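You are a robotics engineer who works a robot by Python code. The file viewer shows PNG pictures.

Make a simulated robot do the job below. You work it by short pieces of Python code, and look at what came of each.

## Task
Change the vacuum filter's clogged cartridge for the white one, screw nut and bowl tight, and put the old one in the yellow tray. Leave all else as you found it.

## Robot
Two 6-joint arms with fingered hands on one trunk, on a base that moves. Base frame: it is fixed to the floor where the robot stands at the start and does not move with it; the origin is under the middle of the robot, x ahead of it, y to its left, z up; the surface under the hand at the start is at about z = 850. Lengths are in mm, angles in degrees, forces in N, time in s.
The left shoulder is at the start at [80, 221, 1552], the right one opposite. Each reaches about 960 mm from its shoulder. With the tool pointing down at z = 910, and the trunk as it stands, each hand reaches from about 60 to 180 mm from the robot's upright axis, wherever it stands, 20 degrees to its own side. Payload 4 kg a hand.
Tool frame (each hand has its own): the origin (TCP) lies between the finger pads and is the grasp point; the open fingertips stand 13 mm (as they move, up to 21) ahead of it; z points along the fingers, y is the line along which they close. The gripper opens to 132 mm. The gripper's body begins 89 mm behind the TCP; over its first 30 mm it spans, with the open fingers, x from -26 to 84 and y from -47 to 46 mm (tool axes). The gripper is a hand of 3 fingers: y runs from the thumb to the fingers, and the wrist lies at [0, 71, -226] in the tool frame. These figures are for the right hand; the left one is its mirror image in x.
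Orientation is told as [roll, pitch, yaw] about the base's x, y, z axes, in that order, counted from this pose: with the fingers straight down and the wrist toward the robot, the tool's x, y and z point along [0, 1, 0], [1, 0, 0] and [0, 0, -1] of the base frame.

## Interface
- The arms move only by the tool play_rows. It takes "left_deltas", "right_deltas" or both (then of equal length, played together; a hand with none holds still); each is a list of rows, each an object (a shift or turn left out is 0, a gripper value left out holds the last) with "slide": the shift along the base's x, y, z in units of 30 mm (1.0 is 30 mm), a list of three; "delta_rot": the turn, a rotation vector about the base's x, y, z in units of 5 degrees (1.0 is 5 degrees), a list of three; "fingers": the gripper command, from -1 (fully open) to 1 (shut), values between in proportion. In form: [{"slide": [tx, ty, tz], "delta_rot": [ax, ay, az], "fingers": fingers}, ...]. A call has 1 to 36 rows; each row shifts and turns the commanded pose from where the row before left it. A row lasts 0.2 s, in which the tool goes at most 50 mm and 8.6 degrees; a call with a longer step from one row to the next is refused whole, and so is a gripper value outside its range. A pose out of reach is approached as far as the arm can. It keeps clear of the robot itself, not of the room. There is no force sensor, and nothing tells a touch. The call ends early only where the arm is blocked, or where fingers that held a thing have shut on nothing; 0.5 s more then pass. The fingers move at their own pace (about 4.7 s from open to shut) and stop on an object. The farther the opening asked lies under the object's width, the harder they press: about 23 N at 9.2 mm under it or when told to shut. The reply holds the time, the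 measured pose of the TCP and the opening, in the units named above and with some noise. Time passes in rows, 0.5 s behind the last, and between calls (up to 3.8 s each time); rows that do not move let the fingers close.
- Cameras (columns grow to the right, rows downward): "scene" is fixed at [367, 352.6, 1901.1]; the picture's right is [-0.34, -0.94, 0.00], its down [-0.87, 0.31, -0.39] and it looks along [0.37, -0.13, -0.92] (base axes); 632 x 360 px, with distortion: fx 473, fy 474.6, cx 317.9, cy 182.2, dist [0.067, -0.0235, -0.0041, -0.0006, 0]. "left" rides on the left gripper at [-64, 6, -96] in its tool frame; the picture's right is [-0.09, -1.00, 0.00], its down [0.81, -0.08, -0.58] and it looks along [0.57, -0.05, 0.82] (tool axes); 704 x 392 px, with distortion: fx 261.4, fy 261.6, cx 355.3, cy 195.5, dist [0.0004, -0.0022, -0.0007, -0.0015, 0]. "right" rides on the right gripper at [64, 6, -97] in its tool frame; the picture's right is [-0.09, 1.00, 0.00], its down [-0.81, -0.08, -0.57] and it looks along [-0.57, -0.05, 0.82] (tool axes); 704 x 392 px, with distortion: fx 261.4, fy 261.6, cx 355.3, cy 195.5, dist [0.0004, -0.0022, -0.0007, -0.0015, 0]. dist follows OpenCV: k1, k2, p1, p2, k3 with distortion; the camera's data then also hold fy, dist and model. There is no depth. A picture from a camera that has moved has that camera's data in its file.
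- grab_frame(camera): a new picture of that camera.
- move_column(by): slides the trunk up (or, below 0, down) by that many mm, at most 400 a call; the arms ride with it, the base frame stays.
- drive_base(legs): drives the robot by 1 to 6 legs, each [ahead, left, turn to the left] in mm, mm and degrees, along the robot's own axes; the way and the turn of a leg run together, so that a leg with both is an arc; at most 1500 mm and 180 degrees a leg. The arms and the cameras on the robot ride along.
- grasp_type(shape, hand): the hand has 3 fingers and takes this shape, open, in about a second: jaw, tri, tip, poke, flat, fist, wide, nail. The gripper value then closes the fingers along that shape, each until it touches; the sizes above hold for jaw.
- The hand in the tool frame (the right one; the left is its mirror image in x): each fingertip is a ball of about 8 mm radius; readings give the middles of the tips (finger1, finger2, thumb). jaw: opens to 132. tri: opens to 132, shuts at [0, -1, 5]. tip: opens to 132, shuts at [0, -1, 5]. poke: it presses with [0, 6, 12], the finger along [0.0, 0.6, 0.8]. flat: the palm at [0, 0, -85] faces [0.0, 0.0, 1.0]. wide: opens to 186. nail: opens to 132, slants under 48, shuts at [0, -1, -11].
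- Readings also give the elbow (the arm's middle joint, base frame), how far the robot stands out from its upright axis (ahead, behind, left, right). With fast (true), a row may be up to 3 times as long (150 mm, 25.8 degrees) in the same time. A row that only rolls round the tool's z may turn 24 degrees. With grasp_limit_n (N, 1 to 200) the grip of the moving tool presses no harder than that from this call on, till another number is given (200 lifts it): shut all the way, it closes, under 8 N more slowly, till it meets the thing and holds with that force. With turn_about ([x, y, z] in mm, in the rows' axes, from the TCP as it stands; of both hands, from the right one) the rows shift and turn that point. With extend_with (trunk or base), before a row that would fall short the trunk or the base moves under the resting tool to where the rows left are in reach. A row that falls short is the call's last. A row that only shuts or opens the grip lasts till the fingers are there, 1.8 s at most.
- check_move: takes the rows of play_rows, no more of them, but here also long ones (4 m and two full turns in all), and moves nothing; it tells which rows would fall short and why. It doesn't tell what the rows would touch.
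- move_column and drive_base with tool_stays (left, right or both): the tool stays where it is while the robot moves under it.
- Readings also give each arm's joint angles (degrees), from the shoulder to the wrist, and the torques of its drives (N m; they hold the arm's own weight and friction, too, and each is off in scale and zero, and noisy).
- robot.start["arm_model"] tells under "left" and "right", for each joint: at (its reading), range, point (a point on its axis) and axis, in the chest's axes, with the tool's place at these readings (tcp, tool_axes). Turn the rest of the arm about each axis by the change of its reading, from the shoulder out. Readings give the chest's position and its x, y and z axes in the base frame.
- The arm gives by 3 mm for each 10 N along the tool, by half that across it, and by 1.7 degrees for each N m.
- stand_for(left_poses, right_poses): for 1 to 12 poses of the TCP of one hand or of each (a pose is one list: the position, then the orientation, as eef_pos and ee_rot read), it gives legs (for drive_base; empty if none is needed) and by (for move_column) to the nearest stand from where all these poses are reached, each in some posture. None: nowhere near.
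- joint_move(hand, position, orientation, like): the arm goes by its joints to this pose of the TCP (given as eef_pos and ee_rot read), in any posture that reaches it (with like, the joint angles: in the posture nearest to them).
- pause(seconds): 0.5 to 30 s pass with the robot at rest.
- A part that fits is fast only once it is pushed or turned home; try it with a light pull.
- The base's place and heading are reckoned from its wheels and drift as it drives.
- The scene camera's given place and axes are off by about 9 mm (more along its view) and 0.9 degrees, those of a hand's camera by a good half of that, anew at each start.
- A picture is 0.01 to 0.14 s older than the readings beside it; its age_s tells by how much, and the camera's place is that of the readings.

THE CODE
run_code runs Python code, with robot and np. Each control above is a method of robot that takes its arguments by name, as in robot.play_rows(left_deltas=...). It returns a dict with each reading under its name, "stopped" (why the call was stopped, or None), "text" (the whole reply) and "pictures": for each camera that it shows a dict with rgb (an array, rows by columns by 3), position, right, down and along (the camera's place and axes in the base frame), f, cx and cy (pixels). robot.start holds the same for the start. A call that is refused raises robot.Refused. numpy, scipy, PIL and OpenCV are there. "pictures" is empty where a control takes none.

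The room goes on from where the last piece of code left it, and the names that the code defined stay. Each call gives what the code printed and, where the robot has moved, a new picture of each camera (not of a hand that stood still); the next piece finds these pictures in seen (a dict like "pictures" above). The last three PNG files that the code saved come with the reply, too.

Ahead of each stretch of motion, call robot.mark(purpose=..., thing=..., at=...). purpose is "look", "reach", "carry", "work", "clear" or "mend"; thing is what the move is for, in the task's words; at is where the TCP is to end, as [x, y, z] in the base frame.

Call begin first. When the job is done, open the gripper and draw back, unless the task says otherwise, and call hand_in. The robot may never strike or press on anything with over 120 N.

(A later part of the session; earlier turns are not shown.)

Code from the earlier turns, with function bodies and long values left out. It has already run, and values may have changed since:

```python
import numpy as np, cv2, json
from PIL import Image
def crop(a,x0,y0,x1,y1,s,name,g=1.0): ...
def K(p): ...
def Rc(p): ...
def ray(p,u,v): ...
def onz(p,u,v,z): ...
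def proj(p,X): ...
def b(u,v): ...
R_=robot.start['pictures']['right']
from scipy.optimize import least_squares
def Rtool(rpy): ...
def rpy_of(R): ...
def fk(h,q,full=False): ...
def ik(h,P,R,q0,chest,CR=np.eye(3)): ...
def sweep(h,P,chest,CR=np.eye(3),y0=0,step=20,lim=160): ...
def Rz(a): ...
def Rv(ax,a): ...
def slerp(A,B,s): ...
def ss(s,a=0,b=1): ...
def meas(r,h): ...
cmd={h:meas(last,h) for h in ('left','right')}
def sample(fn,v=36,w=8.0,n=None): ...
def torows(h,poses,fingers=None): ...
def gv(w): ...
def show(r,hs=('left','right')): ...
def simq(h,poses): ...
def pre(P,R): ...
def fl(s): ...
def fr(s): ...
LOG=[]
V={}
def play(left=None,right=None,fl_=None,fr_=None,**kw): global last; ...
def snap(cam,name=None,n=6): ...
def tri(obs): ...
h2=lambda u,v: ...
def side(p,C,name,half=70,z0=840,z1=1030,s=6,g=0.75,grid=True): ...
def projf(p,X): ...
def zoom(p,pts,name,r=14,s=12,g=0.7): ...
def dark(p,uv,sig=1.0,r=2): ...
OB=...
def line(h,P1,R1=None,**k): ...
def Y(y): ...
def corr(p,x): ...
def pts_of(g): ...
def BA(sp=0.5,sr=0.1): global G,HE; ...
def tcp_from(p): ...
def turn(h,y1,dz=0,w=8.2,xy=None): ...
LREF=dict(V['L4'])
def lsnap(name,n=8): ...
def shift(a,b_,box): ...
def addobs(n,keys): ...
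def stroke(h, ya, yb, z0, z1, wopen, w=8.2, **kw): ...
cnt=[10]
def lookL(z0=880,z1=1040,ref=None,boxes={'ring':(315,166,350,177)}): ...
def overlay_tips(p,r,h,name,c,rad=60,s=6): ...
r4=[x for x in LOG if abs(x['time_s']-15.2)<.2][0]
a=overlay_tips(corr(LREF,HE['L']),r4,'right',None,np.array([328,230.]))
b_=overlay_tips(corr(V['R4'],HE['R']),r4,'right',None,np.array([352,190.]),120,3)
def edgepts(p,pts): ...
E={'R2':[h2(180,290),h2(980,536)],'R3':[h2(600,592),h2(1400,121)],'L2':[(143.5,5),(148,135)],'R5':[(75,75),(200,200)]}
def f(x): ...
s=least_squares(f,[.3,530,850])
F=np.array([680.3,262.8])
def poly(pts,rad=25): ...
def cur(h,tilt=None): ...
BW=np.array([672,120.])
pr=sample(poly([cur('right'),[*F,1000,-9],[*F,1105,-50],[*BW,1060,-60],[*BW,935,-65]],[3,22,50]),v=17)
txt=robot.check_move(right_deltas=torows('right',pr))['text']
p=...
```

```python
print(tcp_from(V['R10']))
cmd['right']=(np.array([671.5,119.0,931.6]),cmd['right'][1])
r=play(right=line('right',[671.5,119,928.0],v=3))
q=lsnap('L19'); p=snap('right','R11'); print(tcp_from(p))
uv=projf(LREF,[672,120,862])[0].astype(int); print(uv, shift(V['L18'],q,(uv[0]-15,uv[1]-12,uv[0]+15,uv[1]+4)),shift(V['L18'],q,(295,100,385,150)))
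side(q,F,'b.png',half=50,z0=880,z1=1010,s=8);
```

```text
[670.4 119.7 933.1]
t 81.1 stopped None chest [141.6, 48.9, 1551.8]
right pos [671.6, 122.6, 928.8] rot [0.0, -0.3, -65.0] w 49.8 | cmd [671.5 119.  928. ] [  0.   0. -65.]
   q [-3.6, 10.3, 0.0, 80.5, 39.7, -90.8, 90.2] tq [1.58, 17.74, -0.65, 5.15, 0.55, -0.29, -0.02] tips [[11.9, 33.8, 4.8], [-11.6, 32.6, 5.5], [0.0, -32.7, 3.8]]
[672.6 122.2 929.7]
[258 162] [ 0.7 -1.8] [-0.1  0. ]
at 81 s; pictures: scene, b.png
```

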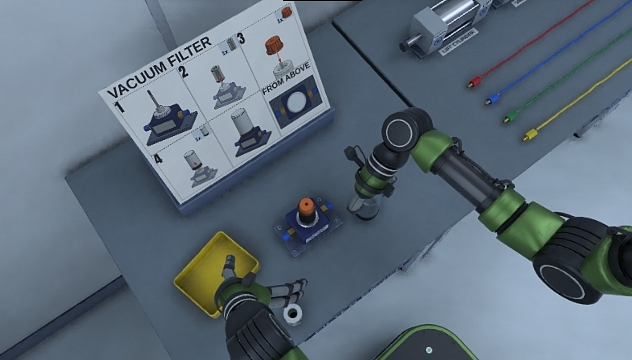

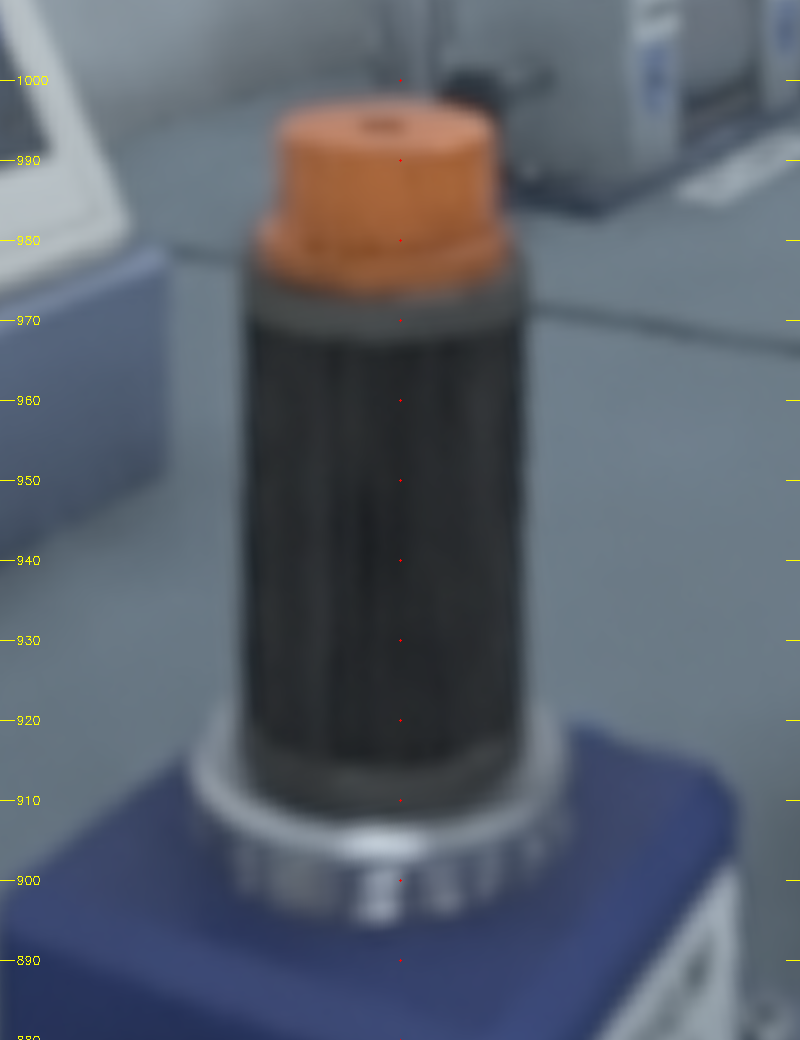

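```python
addobs('R10',['sR']); addobs('R11',['sR'])
V['L19c']=q; addobs('L19',['sF','sL','sR']); OB['L19']['nut']=dark(V['L19'],(327,243.5),1.2)
OB['L19'].pop('sR')
BA(sp=0.7)
from scipy.ndimage import map_coordinates
def edge_at(p,uv,nrm,r=4):
    g=p['rgb'].mean(2); t=np.arange(-r,r,.05); nrm=np.array(nrm,float); nrm/=np.linalg.norm(nrm)
    v=map_coordinates(cv2.GaussianBlur(g.astype(np.float32),(0,0),.8),[uv[1]+t*nrm[1],uv[0]+t*nrm[0]],order=3); i=np.abs(np.gradient(v)).argmax(); return np.array(uv)+t[i]*nrm
E={'R2':[(60,136),(430,251),(640,313)],'R3':[(300,296),(680,72),(400,236)],'L19':[(143.5,5),(147,120)],'R9':[(100,100),(180,180)],'R11':[(420,265),(660,269),(100,258)]}
for n in E:
    E[n]=[edge_at(V[n],uv,(1,0) if n[0]=='L' else (0,1),6) for uv in E[n]]
print(E)
s=least_squares(f,[.3,530,850],loss='soft_l1'); print(np.degrees(s.x[0]),s.x[1:],s.fun)
R_['rgb']=R_['rgb'].astype(float)
Image.fromarray(np.hstack([zoom(R_,[(368,230)],None),zoom(V['R1'],[(496,110)],None),zoom(V['R11'],[(599,265),(248,112)],None)])).save('a.png')
print(tri([(corr(R_,HE['R']),(366.5,227.5)),(corr(V['R1'],HE['R']),(495,110))]))
```

```text
R10 sR [223.3  96.2] [226.2  96.8]
R11 sR [224.7 101.9] [227.7  98.9]
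L19 sF [339.1  98.5] [340.3  98. ]
L19 sL [386.3 124.4] [383.3 121.4]
L19 sR [292.7 146.1] [294.9 149.1]
chi2 116.26189522126823 
G [680.93 262.76  17.15  31.73  56.67 858.57 994.57 493.04 358.98 901.29] 
 +- [0.41 0.43 0.23 0.15 0.23 2.85 2.64 3.11 1.61 4.04] 
R [ 3.43 -0.86  2.05 -0.82  0.05 -0.22] [0.51 1.59 2.25 0.17 0.14 0.19] 
L [-3.04 -0.97 -8.24 -0.02 -0.45 -0.14] [1.66 2.58 1.85 0.35 0.31 0.16]
{'R2': [array([ 60. , 141.8]), array([430. , 248.3]), array([640. , 312.2])], 'R3': [array([300. , 293.8]), array([680. ,  71.6]), array([400. , 235.6])], 'L19': [array([141.6,   5. ]), array([145.5, 120. ])], 'R9': [array([100. ,  96.3]), array([180. , 174.7])], 'R11': [array([420. , 266.3]), array([660. , 271.5]), array([100. , 258.8])]}
17.27016635724592 [529.7 841.3] [-8.2  0.4 -1.5  0.8 -2.1 -0.2  0.3  1.4 -0.8 -1.6  1.5  1.1  1.4]
(array([ 611. , -182.6,  838.4]), [array([-0.2,  0.1]), array([ 0.1, -0.2])])
at 81 s; pictures: a.png
```

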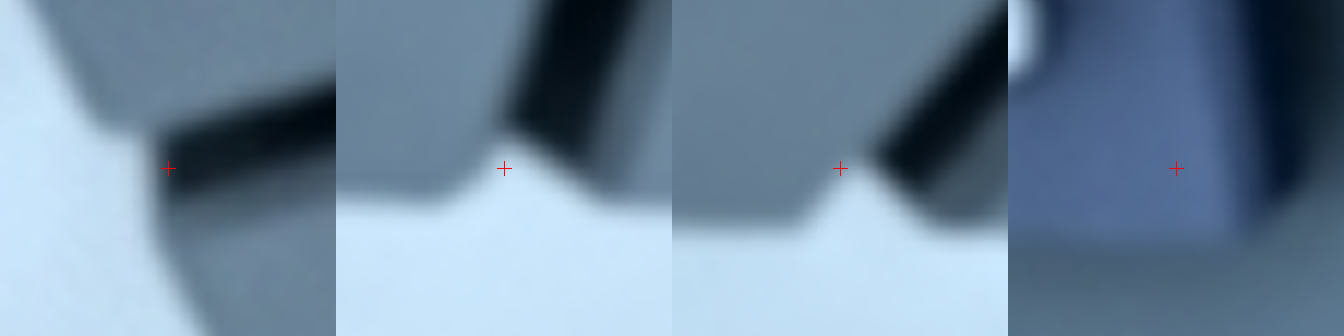

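```python
OB['R10']['sR']=dark(V['R10'],(229,97),1.6); 
sh=shift(V['R10'],V['R11'],(215,85,245,110)); OB['R11']['sR']=dark(V['R11'],np.array(OB['R10']['sR'])+sh,1.6)
OB['L19']['sL']=dark(V['L19'],(387.3,124.4),1.0,1)
print(OB['R10'],OB['R11'],OB['L19'])
Image.fromarray(np.hstack([zoom(V[n],OB[n].values(),None,s=8) for n in ('R10','R11','L19')])).save('a.png')
BA(sp=0.7); E['R2']=E['R2'][1:]
s=least_squares(f,[.3,530,850],loss='soft_l1'); print(np.degrees(s.x[0]),s.x[1:],s.fun)
print(tri([(corr(R_,HE['R']),(366.5,227.5)),(corr(V['R1'],HE['R']),(496,107.5))]))
```

```text
{'sR': (np.float64(228.5), np.float64(97.35))} {'sR': (np.float64(229.06), np.float64(98.99))} {'sF': (np.float64(340.30709248973693), np.float64(97.97483942137332)), 'sL': (np.float64(387.2), np.float64(124.2)), 'nut': (np.float64(326.55), np.float64(243.85))}
chi2 29.00468300663999 
G [680.84 262.72  17.51  31.9   56.93 859.13 993.47 492.27 357.98 903.59] 
 +- [0.41 0.43 0.23 0.15 0.23 2.84 2.64 3.07 1.58 3.98] 
R [ 3.14 -2.33  0.19 -0.35 -0.11  0.09] [0.52 1.6  2.24 0.17 0.14 0.19] 
L [-1.66 -0.68 -5.81 -0.29 -0.06  0.26] [1.66 2.58 1.83 0.35 0.31 0.16]
17.515978575248088 [529.3 843. ] [-0.4 -2.5 -1.2 -0.1 -0.6  1.1  0.6 -0.  -1.3  1.6  1.7  0.8]
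(array([ 613.2, -181.9,  840.6]), [array([ 0.9, -0.4]), array([-0.2,  1. ])])
at 81 s; pictures: a.png
```

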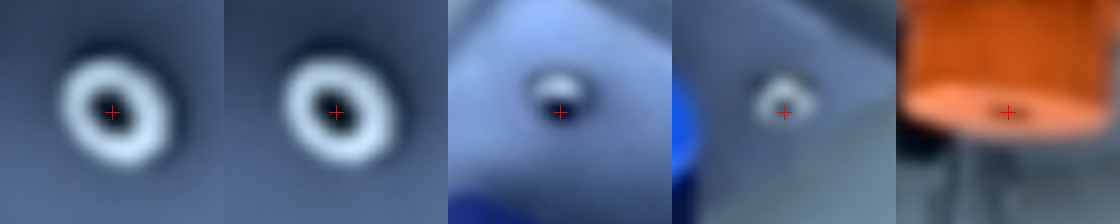

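```python
cmd['right']=(np.array([672.,122.2,929.2]),cmd['right'][1])
r=play(right=line('right',[672,122.2,923.5],v=3.5))
q=lsnap('L20'); p=snap('right','R12'); print(tcp_from(p))
print(shift(V['L19'],q,(uv[0]-15,uv[1]-12,uv[0]+15,uv[1]+4)),shift(V['L19'],q,(295,100,385,150)),shift(V['R11'],V['R12'],(215,85,245,110)))
```

```text
t 82.2 stopped None chest [141.6, 48.9, 1551.8]
right pos [671.3, 120.6, 923.9] rot [0.0, -0.3, -64.8] w 49.8 | cmd [672.  122.2 923.5] [  0.   0. -65.]
   q [-3.5, 10.3, 0.0, 79.5, 39.7, -90.1, 89.5] tq [2.19, 18.07, -0.74, 5.17, 0.53, -0.2, -0.05] tips [[11.9, 33.8, 4.8], [-11.6, 32.6, 5.5], [0.0, -32.7, 3.8]]
[671.9 121.9 923.5]
[ 0.4 -3.2] [-0. -0.] [-4.8  1.9]
at 82 s; pictures: scene, right
```

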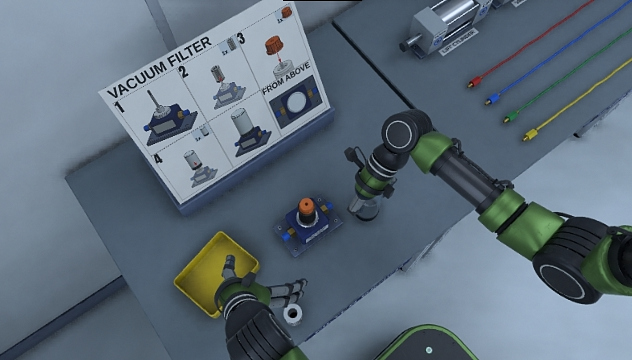

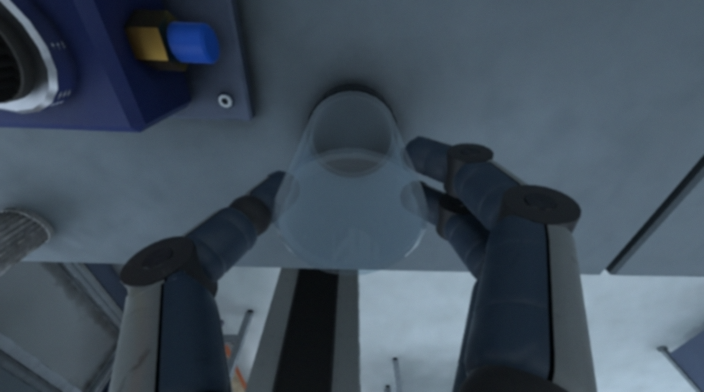

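```python
r=play(right=line('right',[672,122.2,919],v=3.5))
q=lsnap('L21'); p=snap('right','R13'); print(tcp_from(p))
print(shift(V['L20'],q,(uv[0]-15,uv[1]-15,uv[0]+15,uv[1]+1)),shift(V['L20'],q,(295,100,385,150)),shift(V['R12'],V['R13'],(210,85,240,110)))
```

```text
t 83.0 stopped None chest [140.2, 47.2, 1553.0]
right pos [671.8, 120.6, 921.6] rot [0.1, -0.3, -64.9] w 49.8 | cmd [672.  122.2 919. ] [  0.   0. -65.]
   q [-3.5, 10.5, 0.0, 79.0, 39.7, -89.7, 89.2] tq [2.41, 15.65, -0.54, 3.07, 0.26, 0.26, -0.3] tips [[11.9, 33.8, 4.8], [-11.6, 32.6, 5.5], [0.0, -32.7, 3.8]]
[670.8 121.5 922.9]
[ 1.  -0.2] [ 0.7 -0.1] [-0.2  0.9]
at 83 s; pictures: scene
```

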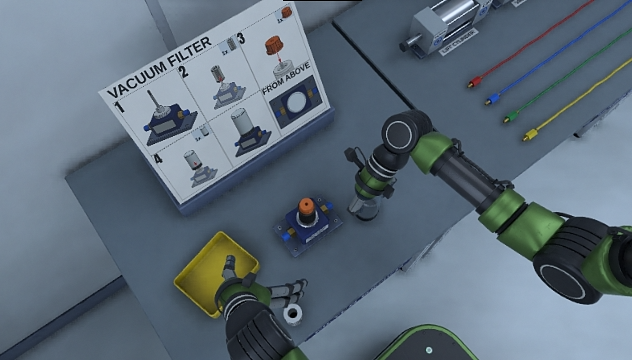

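```python
BOWL_POSE=(np.array([671.6,121.4,923.3]),-65)
cmd['right']=(np.array([671.8,121.8,920.5]),cmd['right'][1])
F=np.array([680.7,262.7]); OFF=1.3
def at(y,z,off=None): 
    off=OFF if off is None else off
    return np.r_[F-off*np.array([np.cos(np.radians(y)),np.sin(np.radians(y))]),z]
robot.mark(purpose='clear',thing='bowl',at=[671.8,121.8,922])
r=play(right=[cmd['right']],fr_={0:gv(72)})
robot.mark(purpose='reach',thing='nut',at=at(-120,995).tolist())
pr=sample(poly([cur('right'),[672,122,1000,-72],[*at(-120,1045),-114],[*at(-120,995.5),-120]],[28,25]),v=24)
print(len(pr))
r=play(right=pr,fr_={5:gv(46)})
p=snap('right','R14'); print(tcp_from(p))
q=lsnap('L22'); side(q,F,'b.png',half=50,z0=940,z1=1040,s=8);
```

```text
t 84.4 stopped None chest [141.8, 48.8, 1552.6]
right pos [672.2, 120.2, 919.4] rot [0.0, -0.3, -64.9] w 71.8 | cmd [671.8 121.8 920.5] [  0.   0. -65.]
   q [-3.4, 10.5, 0.0, 78.5, 39.7, -89.5, 88.9] tq [1.73, 18.11, -0.77, 4.54, 0.5, -0.35, -0.09] tips [[12.2, 44.1, 5.3], [-11.9, 44.0, 5.1], [-0.1, -45.2, 3.6]]
13
t 87.5 stopped None chest [141.5, 49.2, 1552.6]
right pos [681.8, 261.7, 994.4] rot [0.3, -0.2, -119.7] w 46.8 | cmd [681.4 263.8 995.5] [   0.    0. -120.]
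   q [-22.2, 15.6, 0.0, 84.2, 12.0, -61.6, 160.9] tq [1.89, 19.48, -0.37, 5.3, 0.24, 0.23, -0.11] tips [[11.9, 31.6, 4.6], [-11.9, 31.1, 4.8], [0.0, -32.0, 3.5]]
[679.7 263.4 995.4]
at 88 s; pictures: scene, right, b.png
```

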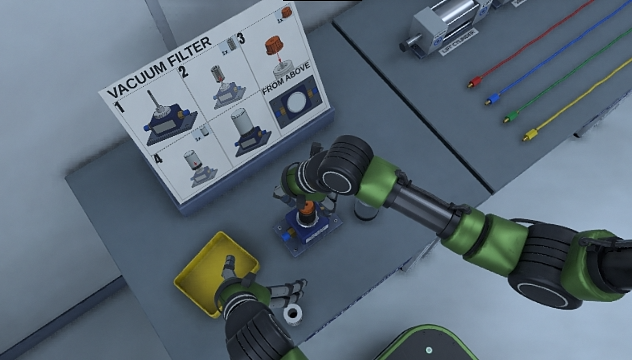

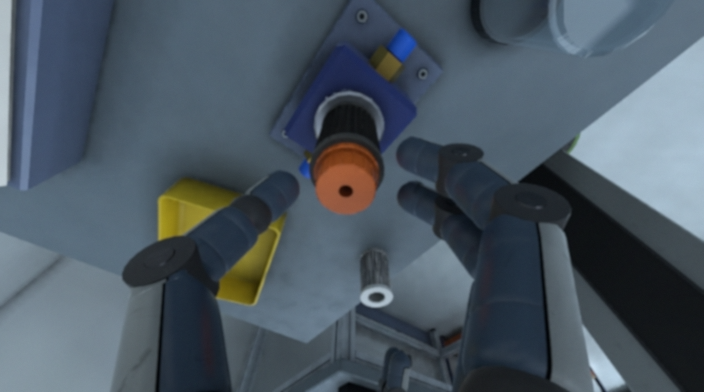

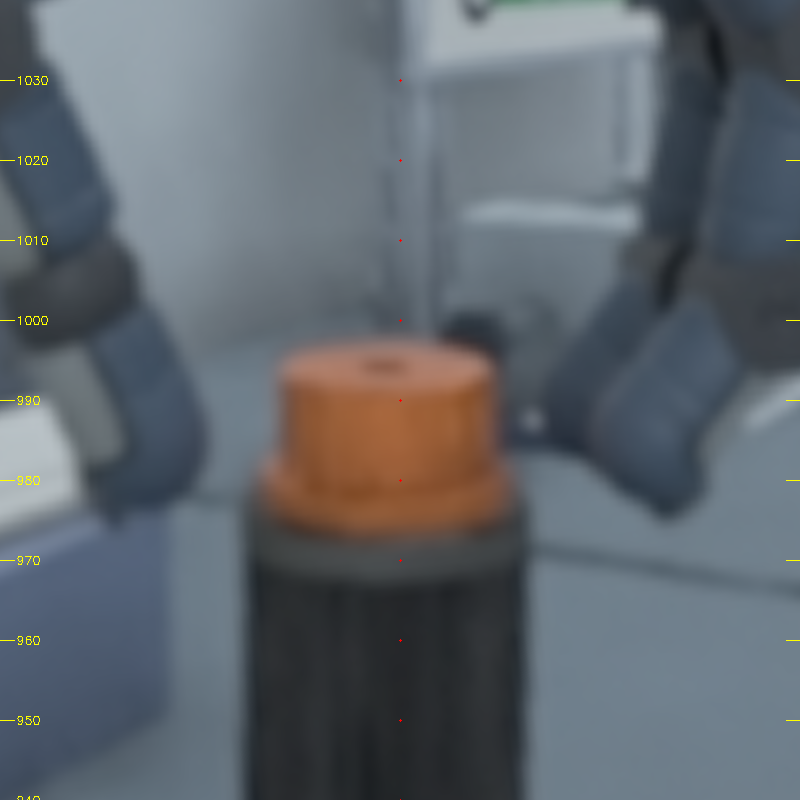

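```python
NREF=q
addobs('R14',['sB','sR','nut','new']); BA(sp=0.7)
cmd['right']=(np.array([680.4,262.0,995.2]),cmd['right'][1])
Pn=at(-120,996.6)
r=play(right=[(Pn,Y(-120)),(Pn,Y(-120))],fr_={0:gv(36),1:1})
p=snap('right','R15'); print(tcp_from(p)); q=lsnap('L23')
a=side(q,F,None,half=40,z0=950,z1=1030,s=8)
Image.fromarray(np.hstack([a,zoom(p,[(350,180)],None,r=80,s=4)])).save('b.png')
print(dark(p,(349,189),3,5))
```

```text
R14 sB [362.8  14.2] [361.4  15.9]
R14 sR [424.2  72.5] [422.7  73.8]
R14 nut [347.7 189.6] [345.5 190.4]
R14 new [377.3 295.8] [377.  296.5]
chi2 32.66251603482033 
G [680.99 262.94  17.53  31.92  56.98 858.85 993.3  491.94 358.17 903.29] 
 +- [0.36 0.38 0.22 0.14 0.23 2.83 2.64 2.79 1.54 3.76] 
R [ 3.2  -2.53  0.04 -0.37 -0.12  0.11] [0.46 1.59 2.24 0.17 0.14 0.18] 
L [-1.44 -0.81 -5.95 -0.3  -0.07  0.26] [1.65 2.57 1.82 0.35 0.31 0.16]
t 89.7 stopped None chest [141.6, 49.3, 1552.6]
right pos [680.7, 265.6, 995.2] rot [0.3, -0.3, -119.6] w 20.8 | cmd [681.4 263.8 996.6] [   0.    0. -120.]
   q [-22.3, 16.1, 0.0, 83.8, 11.9, -61.8, 160.9] tq [2.0, 21.53, -0.51, 5.22, 0.28, 0.22, -0.07] tips [[12.2, 17.1, 4.6], [-11.8, 17.2, 5.7], [-0.3, -17.8, 3.2]]
[680.9 265.1 995.9]
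(np.float64(350.05), np.float64(189.25))
at 90 s; pictures: scene, right, b.png
```

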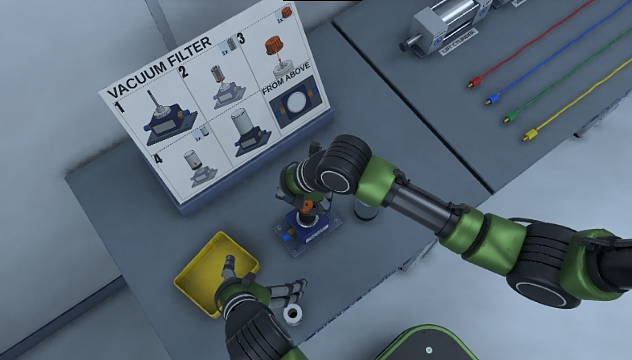

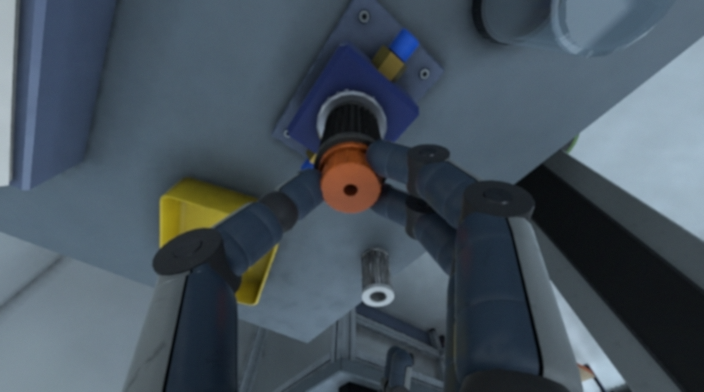

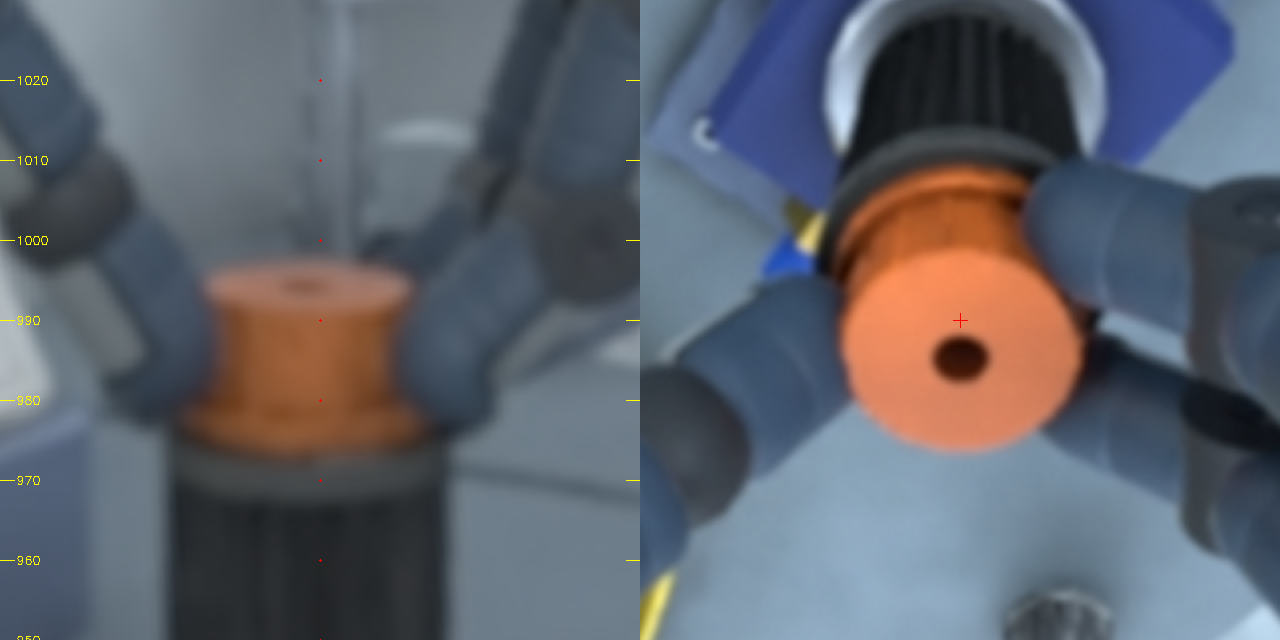

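```python
OFF=1.7; F=np.array([680.6,262.7])
cmd['right']=(np.array([681.3,264.6,996.0]),cmd['right'][1])
def arc(ya,yb,z0,z1,w=8.2): return sample(lambda s:(at(ya+(yb-ya)*s,z0+(z1-z0)*s),Y(ya+(yb-ya)*s)),w=w)
def stroke(h,ya,yb,z0,z1,wopen,w=8.2,**kw):
    P0,R0_=cmd[h]; y0=rpy_of(R0_)[2]; poses=[(P0,R0_)]; fg={0:gv(wopen)}
    d=ya-y0; sg=np.sign(d); Pa=at(ya,z0)
    poses.append(((P0+Pa)/2,Y(y0+sg*7)))
    m=int(np.ceil((abs(d)-14)/18))
    for i in range(1,m+1): poses.append(((P0+Pa)/2,Y(y0+sg*7+(d-sg*14)*i/m)))
    poses.append((Pa,Y(ya))); fg[len(poses)]=1; poses.append((Pa,Y(ya)))
    if yb!=ya: poses+=arc(ya,yb,z0,z1,w)
    return play(right=poses,fr_=fg,**kw)
def lookN(ref=None):
    ref=ref or NREF
    cnt[0]+=1; n=cnt[0]; q=lsnap('L%d'%n); p=snap('right','R%d'%n)
    Image.fromarray(np.hstack([side(ref,F,None,half=30,z0=950,z1=1030,s=8),side(q,F,None,half=30,z0=950,z1=1030,s=8),zoom(p,[(350,180)],None,r=80,s=4)])).save('b.png')
    b0=shift(ref,q,(295,100,385,150))
    with np.printoptions(precision=2): print(n,'tcp',tcp_from(p),'hole R',np.array(dark(p,(349,189),3,7)),'base',b0,'hole L',np.array(dark(q,hl[0]+b0,1.2,1.6))-b0-hl0)
    hl[0]=np.array(dark(q,hl[0]+b0,1.2,1.6))-b0
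hl0=np.array(dark(NREF,(326.6,243.8),1.2)); hl=[hl0.copy()]; cnt[0]=30
robot.mark(purpose='work',thing='nut',at=at(-10,997.5).tolist())
r=play(right=arc(-120,-10,996,997.2))
lookN()
```

```text
t 93.4 stopped None chest [143.2, 49.3, 1552.7]
right pos [679.1, 261.9, 995.4] rot [-0.2, -0.3, -9.9] w 20.8 | cmd [678.9 263.  997.2] [  0.   0. -10.]
   q [-18.8, 35.4, 0.0, 53.5, 31.9, -113.3, 56.3] tq [-1.43, 28.25, -0.49, 5.35, 1.12, -0.36, -0.35] tips [[12.2, 17.1, 4.6], [-12.6, 15.2, 5.1], [-0.3, -17.8, 3.2]]
31 tcp [679.88 261.14 996.69] hole R [350.15 188.9 ] base [-0.09 -0.18] hole L [0.2  0.65]
at 93 s; pictures: scene, right, b.png
```

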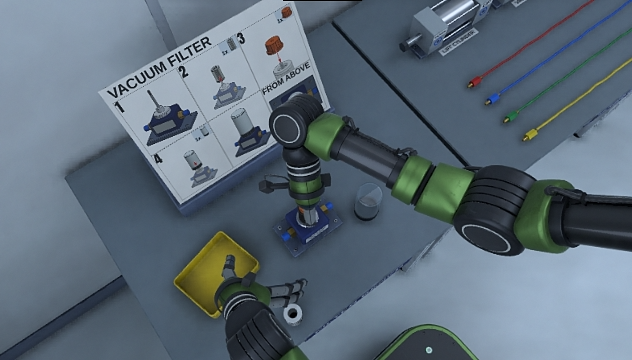

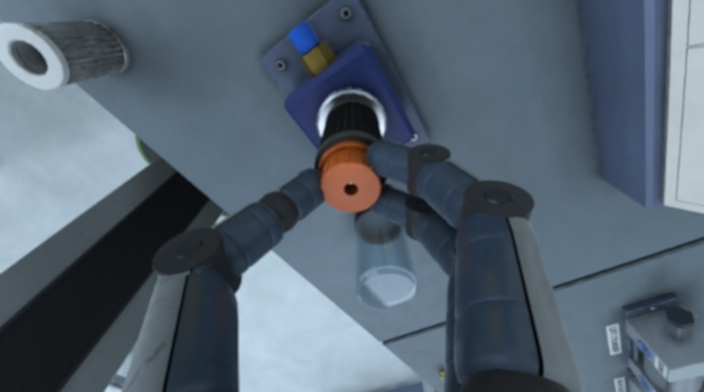

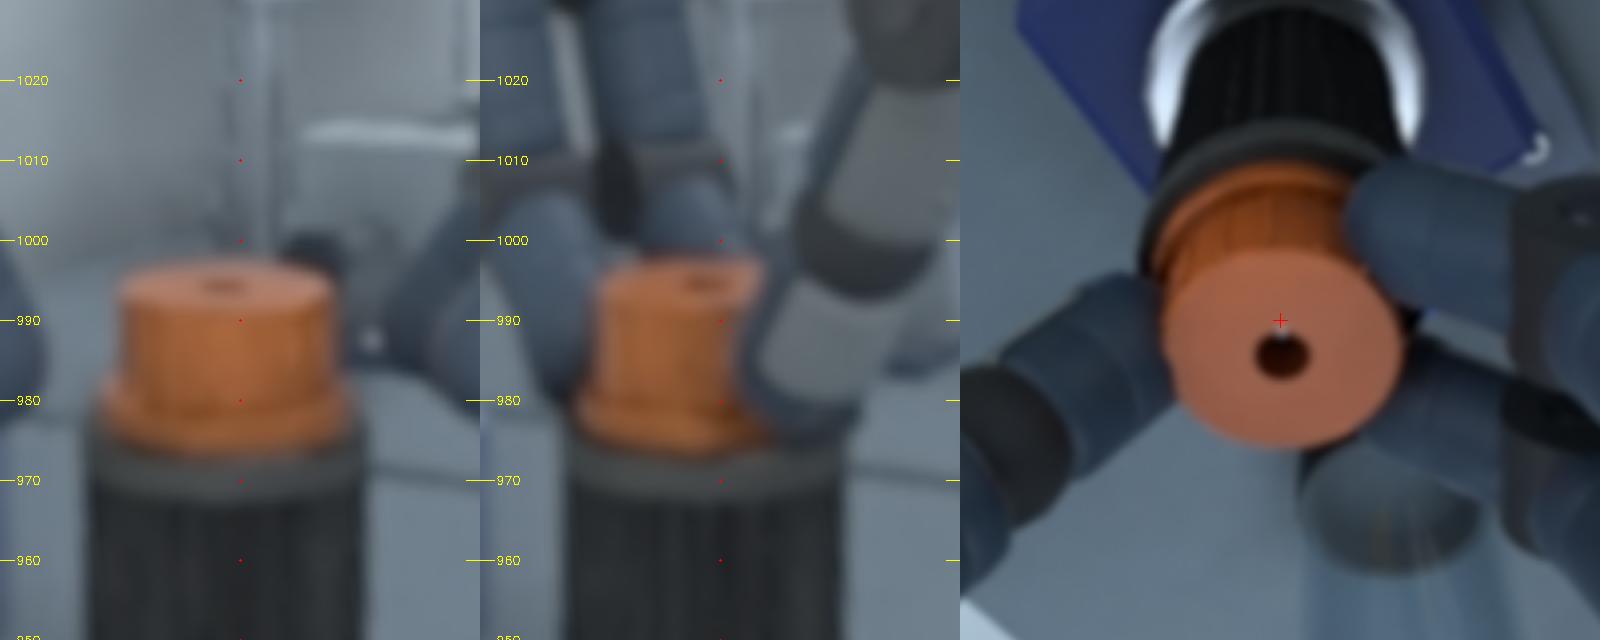

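```python
OFFX=0.9
def at(y,z):
    c,s=np.cos(np.radians(y)),np.sin(np.radians(y))
    return np.r_[F-OFF*np.array([c,s])-OFFX*np.array([-s,c]),z]
F=np.array([680.9,262.6])
r=stroke('right',-121,-11,997,999,34)
lookN()
```

```text
t 101.5 stopped None chest [142.6, 48.4, 1552.4]
right pos [679.4, 262.0, 998.2] rot [0.0, -0.2, -10.8] w 18.3 | cmd [679.1 262.  999. ] [  0.   0. -11.]
   q [-18.6, 35.2, 0.0, 54.1, 32.6, -113.3, 57.2] tq [1.77, 29.27, -0.8, 5.75, 0.68, -0.34, -0.14] tips [[11.7, 18.2, 6.1], [-12.7, 16.7, 4.3], [0.0, -16.9, 4.4]]
32 tcp [678.7  261.87 998.18] hole R [351.7 187.3] base [-0.12  0.01] hole L [-0.35  0.6 ]
at 101 s; pictures: scene, b.png
```

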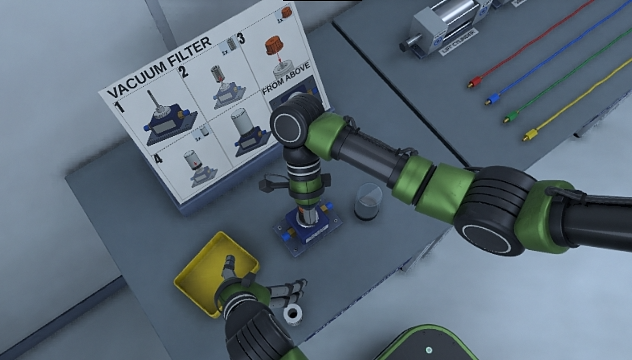

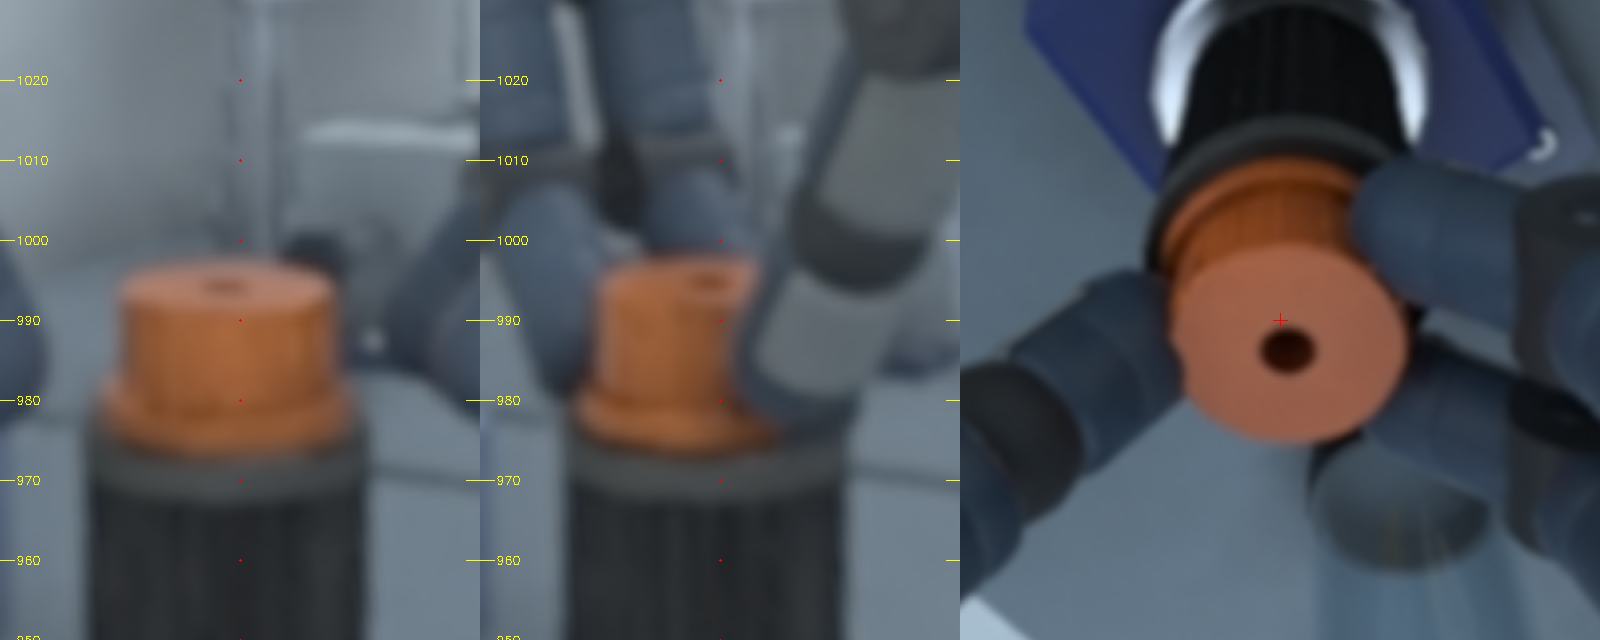

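```python
def nutz(q,ref=None):
    # top and bottom of the orange, in mm, left of the axis
    b0=shift(NREF,q,(295,100,385,150)); p=dict(LREF); p['cx']=LREF['cx']+b0[0]; p['cy']=LREF['cy']+b0[1]; p['rgb']=q['rgb']
    im=side(p,[680.7,262.7],None,half=20,z0=960,z1=1020,s=10,g=1,grid=False).astype(float)
    o=(im[...,0]-im[...,2])[:,110:190].mean(1); o=np.clip((o-10)/40,0,1); z=1020-np.arange(len(o))/10
    c=(o*z).sum()/o.sum(); return round(c,2),round(o.sum()/10,2)
print([nutz(V[n]) for n in ('L22','L23','L31','L32')])
zprev=nutz(V['L32'])[0]; NZ0=nutz(V['L22'])[0]; ns=2
for i in range(2):
    z=996.6+(zprev-NZ0)
    r=stroke('right',-121,-12,z,z+2.3,34); ns+=1
    lookN(); zz=nutz(V['L%d'%cnt[0]]); print('stroke',ns,zz)
    d=zz[0]-zprev; zprev=zz[0]
    if d>0.7 or d<0.1 or r['stopped']: break
```

```text
[(np.float64(984.8), np.float64(23.71)), (np.float64(984.73), np.float64(23.55)), (np.float64(985.52), np.float64(24.27)), (np.float64(985.5), np.float64(24.3))]
t 109.1 stopped None chest [143.1, 48.7, 1552.3]
right pos [679.1, 261.3, 996.8] rot [0.1, -0.2, -12.0] w 18.5 | cmd [679.1 262.1 999.6] [  0.   0. -12.]
   q [-18.6, 34.7, 0.0, 54.8, 33.1, -112.8, 58.4] tq [2.43, 31.53, -0.52, 6.42, 0.58, -0.38, -0.14] tips [[11.5, 17.4, 5.2], [-12.7, 16.7, 4.3], [0.6, -16.5, 4.7]]
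33 tcp [678.25 261.11 997.47] hole R [352.5 188.1] base [-0.26 -0.02] hole L [-0.55  1.05]
stroke 3 (np.float64(985.82), np.float64(24.25))
t 116.6 stopped None chest [141.6, 48.3, 1552.8]
right pos [679.3, 260.5, 998.4] rot [0.0, -0.4, -12.1] w 18.6 | cmd [679.1 262.1 999.9] [  0.   0. -12.]
   q [-18.6, 34.8, 0.0, 54.8, 32.9, -112.8, 58.6] tq [-0.64, 27.39, -0.26, 5.18, 1.11, -1.03, -0.14] tips [[12.1, 17.0, 4.8], [-12.7, 16.7, 4.3], [-0.1, -17.1, 2.7]]
34 tcp [679.24 262.31 998.26] hole R [350.4 187.9] base [ 0.02 -0.09] hole L [-0.25  1.75]
stroke 4 (np.float64(986.24), np.float64(24.23))
at 117 s; pictures: scene, b.png
```

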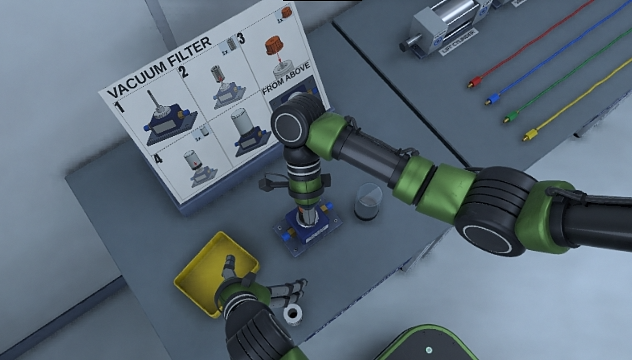

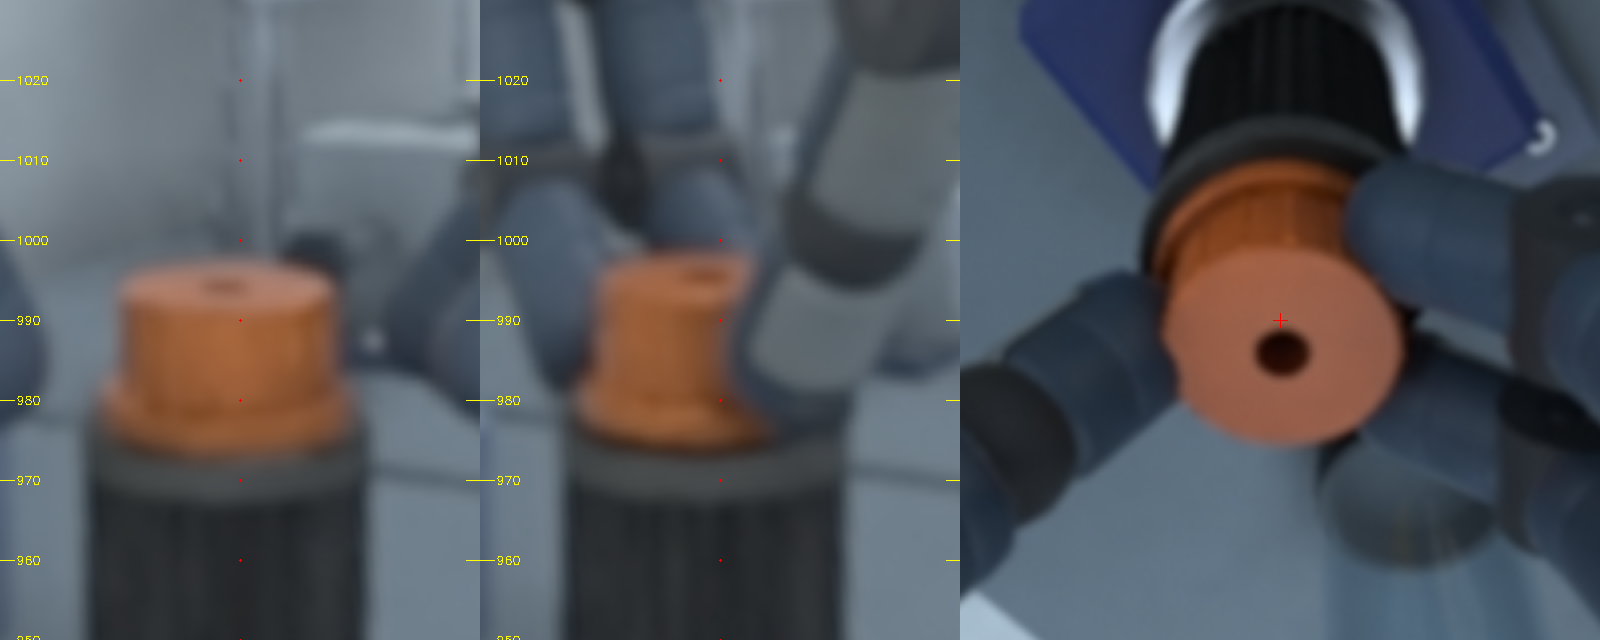

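```python
for i in range(4):
    z=996.8+(zprev-NZ0)
    r=stroke('right',-121,-12,z,z+2.8,34); ns+=1
    lookN(); zz=nutz(V['L%d'%cnt[0]]); print('stroke',ns,zz)
    d=zz[0]-zprev; zprev=zz[0]
    if d>0.65 or d<0.1 or r['stopped'] or r['right_joint torques'][3]<4.7: break
```

```text
t 124.1 stopped None chest [142.9, 49.9, 1552.6]
right pos [679.4, 262.1, 999.8] rot [0.1, -0.5, -12.1] w 18.2 | cmd [ 679.1  262.1 1001. ] [  0.   0. -12.]
   q [-18.6, 34.5, 0.0, 55.6, 33.0, -113.0, 58.7] tq [1.7, 28.83, -0.69, 5.26, 0.61, -1.26, 0.0] tips [[12.8, 18.5, 4.7], [-12.7, 16.7, 4.3], [0.1, -16.6, 4.4]]
35 tcp [ 678.94  263.24 1000.34] hole R [350.95 187.3 ] base [-0.46  0.11] hole L [-0.6  2. ]
stroke 5 (np.float64(986.36), np.float64(24.08))
t 131.8 stopped None chest [143.1, 49.9, 1552.6]
right pos [680.7, 261.5, 1000.3] rot [0.3, -0.2, -12.1] w 19.1 | cmd [ 679.1  262.1 1001.2] [  0.   0. -12.]
   q [-18.4, 34.6, 0.0, 55.5, 33.3, -113.2, 58.4] tq [0.69, 27.47, -0.64, 5.0, 0.74, -1.4, 0.02] tips [[11.6, 16.3, 5.8], [-12.2, 16.1, 5.2], [-0.1, -17.0, 3.3]]
36 tcp [ 678.62  262.48 1000.65] hole R [349.6 187. ] base [-0.48  0.13] hole L [-0.6  2.3]
stroke 6 (np.float64(986.57), np.float64(23.96))
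t 139.3 stopped None chest [142.4, 50.2, 1552.6]
right pos [680.2, 261.8, 999.9] rot [0.1, -0.3, -12.2] w 18.3 | cmd [ 679.1  262.1 1001.4] [  0.   0. -12.]
   q [-18.5, 34.7, 0.0, 55.3, 33.1, -113.0, 58.7] tq [3.33, 30.04, -0.7, 5.7, 0.35, -1.12, 0.1] tips [[11.8, 18.3, 6.7], [-12.0, 17.2, 4.8], [-0.2, -17.2, 3.8]]
37 tcp [679.3  261.84 999.06] hole R [350.95 188.05] base [-0.53  0.24] hole L [-0.45  2.75]
stroke 7 (np.float64(986.72), np.float64(24.0))
t 146.9 stopped None chest [142.4, 50.2, 1552.6]
right pos [679.2, 262.8, 999.7] rot [0.0, -0.3, -11.9] w 18.7 | cmd [ 679.1  262.1 1001.5] [  0.   0. -12.]
   q [-18.6, 34.7, 0.0, 55.3, 33.0, -113.3, 58.6] tq [3.82, 29.05, -0.36, 5.98, 0.3, -1.11, 0.05] tips [[11.6, 18.0, 4.5], [-12.0, 17.2, 4.8], [-0.2, -17.2, 3.8]]
38 tcp [ 678.89  262.88 1000.57] hole R [351.15 187.35] base [-0.48  0.25] hole L [-0.85  4.3 ]
stroke 8 (np.float64(986.95), np.float64(24.08))
at 147 s; pictures: scene, b.png
```

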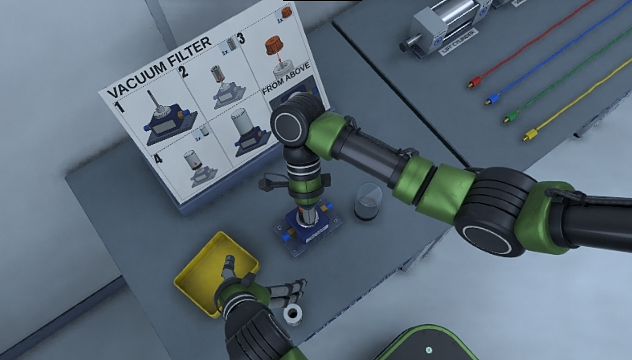

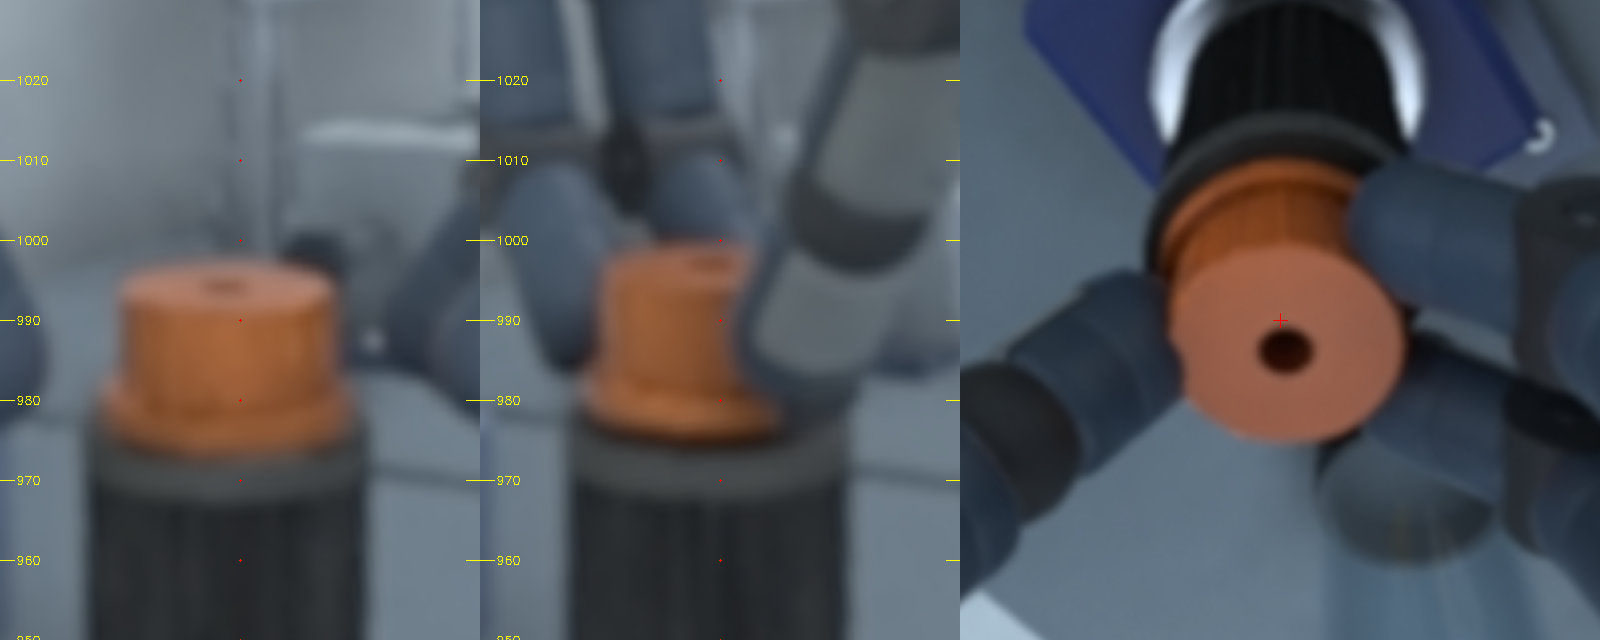

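```python
hl[0]=hl0+[-.5,3.0]
for i in range(3):
    z=997.0+(zprev-NZ0)
    r=stroke('right',-121,-13,z,z+3.0,34); ns+=1
    lookN(); zz=nutz(V['L%d'%cnt[0]]); print('stroke',ns,zz)
    d=zz[0]-zprev; zprev=zz[0]
    if d>0.6 or d<0.05 or r['stopped'] or r['right_joint torques'][3]<4.7: break
```

```text
t 154.4 stopped None chest [142.7, 50.7, 1552.3]
right pos [679.9, 261.1, 999.9] rot [-0.1, -0.1, -13.2] w 18.6 | cmd [ 679.   262.1 1002.2] [  0.   0. -13.]
   q [-18.4, 34.6, 0.0, 55.5, 33.5, -112.8, 59.7] tq [1.79, 30.19, -0.39, 6.17, 0.77, -0.74, -0.2] tips [[11.6, 18.0, 4.5], [-11.6, 16.4, 5.7], [-0.2, -17.9, 2.6]]
39 tcp [ 679.04  261.83 1000.1 ] hole R [349.95 186.1 ] base [-0.17  0.06] hole L [-0.4   3.25]
stroke 9 (np.float64(987.32), np.float64(24.1))
t 162.1 stopped None chest [144.4, 50.5, 1552.4]
right pos [680.2, 262.7, 1000.9] rot [0.2, -0.5, -13.3] w 20.7 | cmd [ 679.   262.1 1002.5] [  0.   0. -13.]
   q [-18.5, 34.4, 0.0, 56.1, 33.4, -112.7, 59.7] tq [0.61, 27.37, -0.38, 5.16, 0.86, -1.56, 0.05] tips [[12.0, 17.2, 5.3], [-12.1, 15.7, 5.3], [-0.8, -18.0, 3.1]]
40 tcp [ 679.7   262.3  1000.33] hole R [349.1  188.65] base [-0.57  0.18] hole L [-0.8  3.8]
stroke 10 (np.float64(987.72), np.float64(24.31))
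t 169.8 stopped None chest [144.9, 50.9, 1552.4]
right pos [680.2, 262.1, 1000.0] rot [0.3, -0.3, -13.1] w 19.7 | cmd [ 679.   262.1 1002.9] [  0.   0. -13.]
   q [-18.4, 34.0, 0.0, 56.7, 33.6, -112.9, 59.8] tq [1.67, 27.39, -0.03, 6.17, 0.59, -1.94, 0.29] tips [[12.4, 18.1, 5.3], [-11.3, 16.8, 5.4], [0.2, -16.8, 2.8]]
41 tcp [ 679.23  261.87 1000.04] hole R [351.2 187.9] base [-0.78  0.23] hole L [-0.95  5.35]
stroke 11 (np.float64(988.03), np.float64(24.23))
at 170 s; pictures: scene, b.png
```

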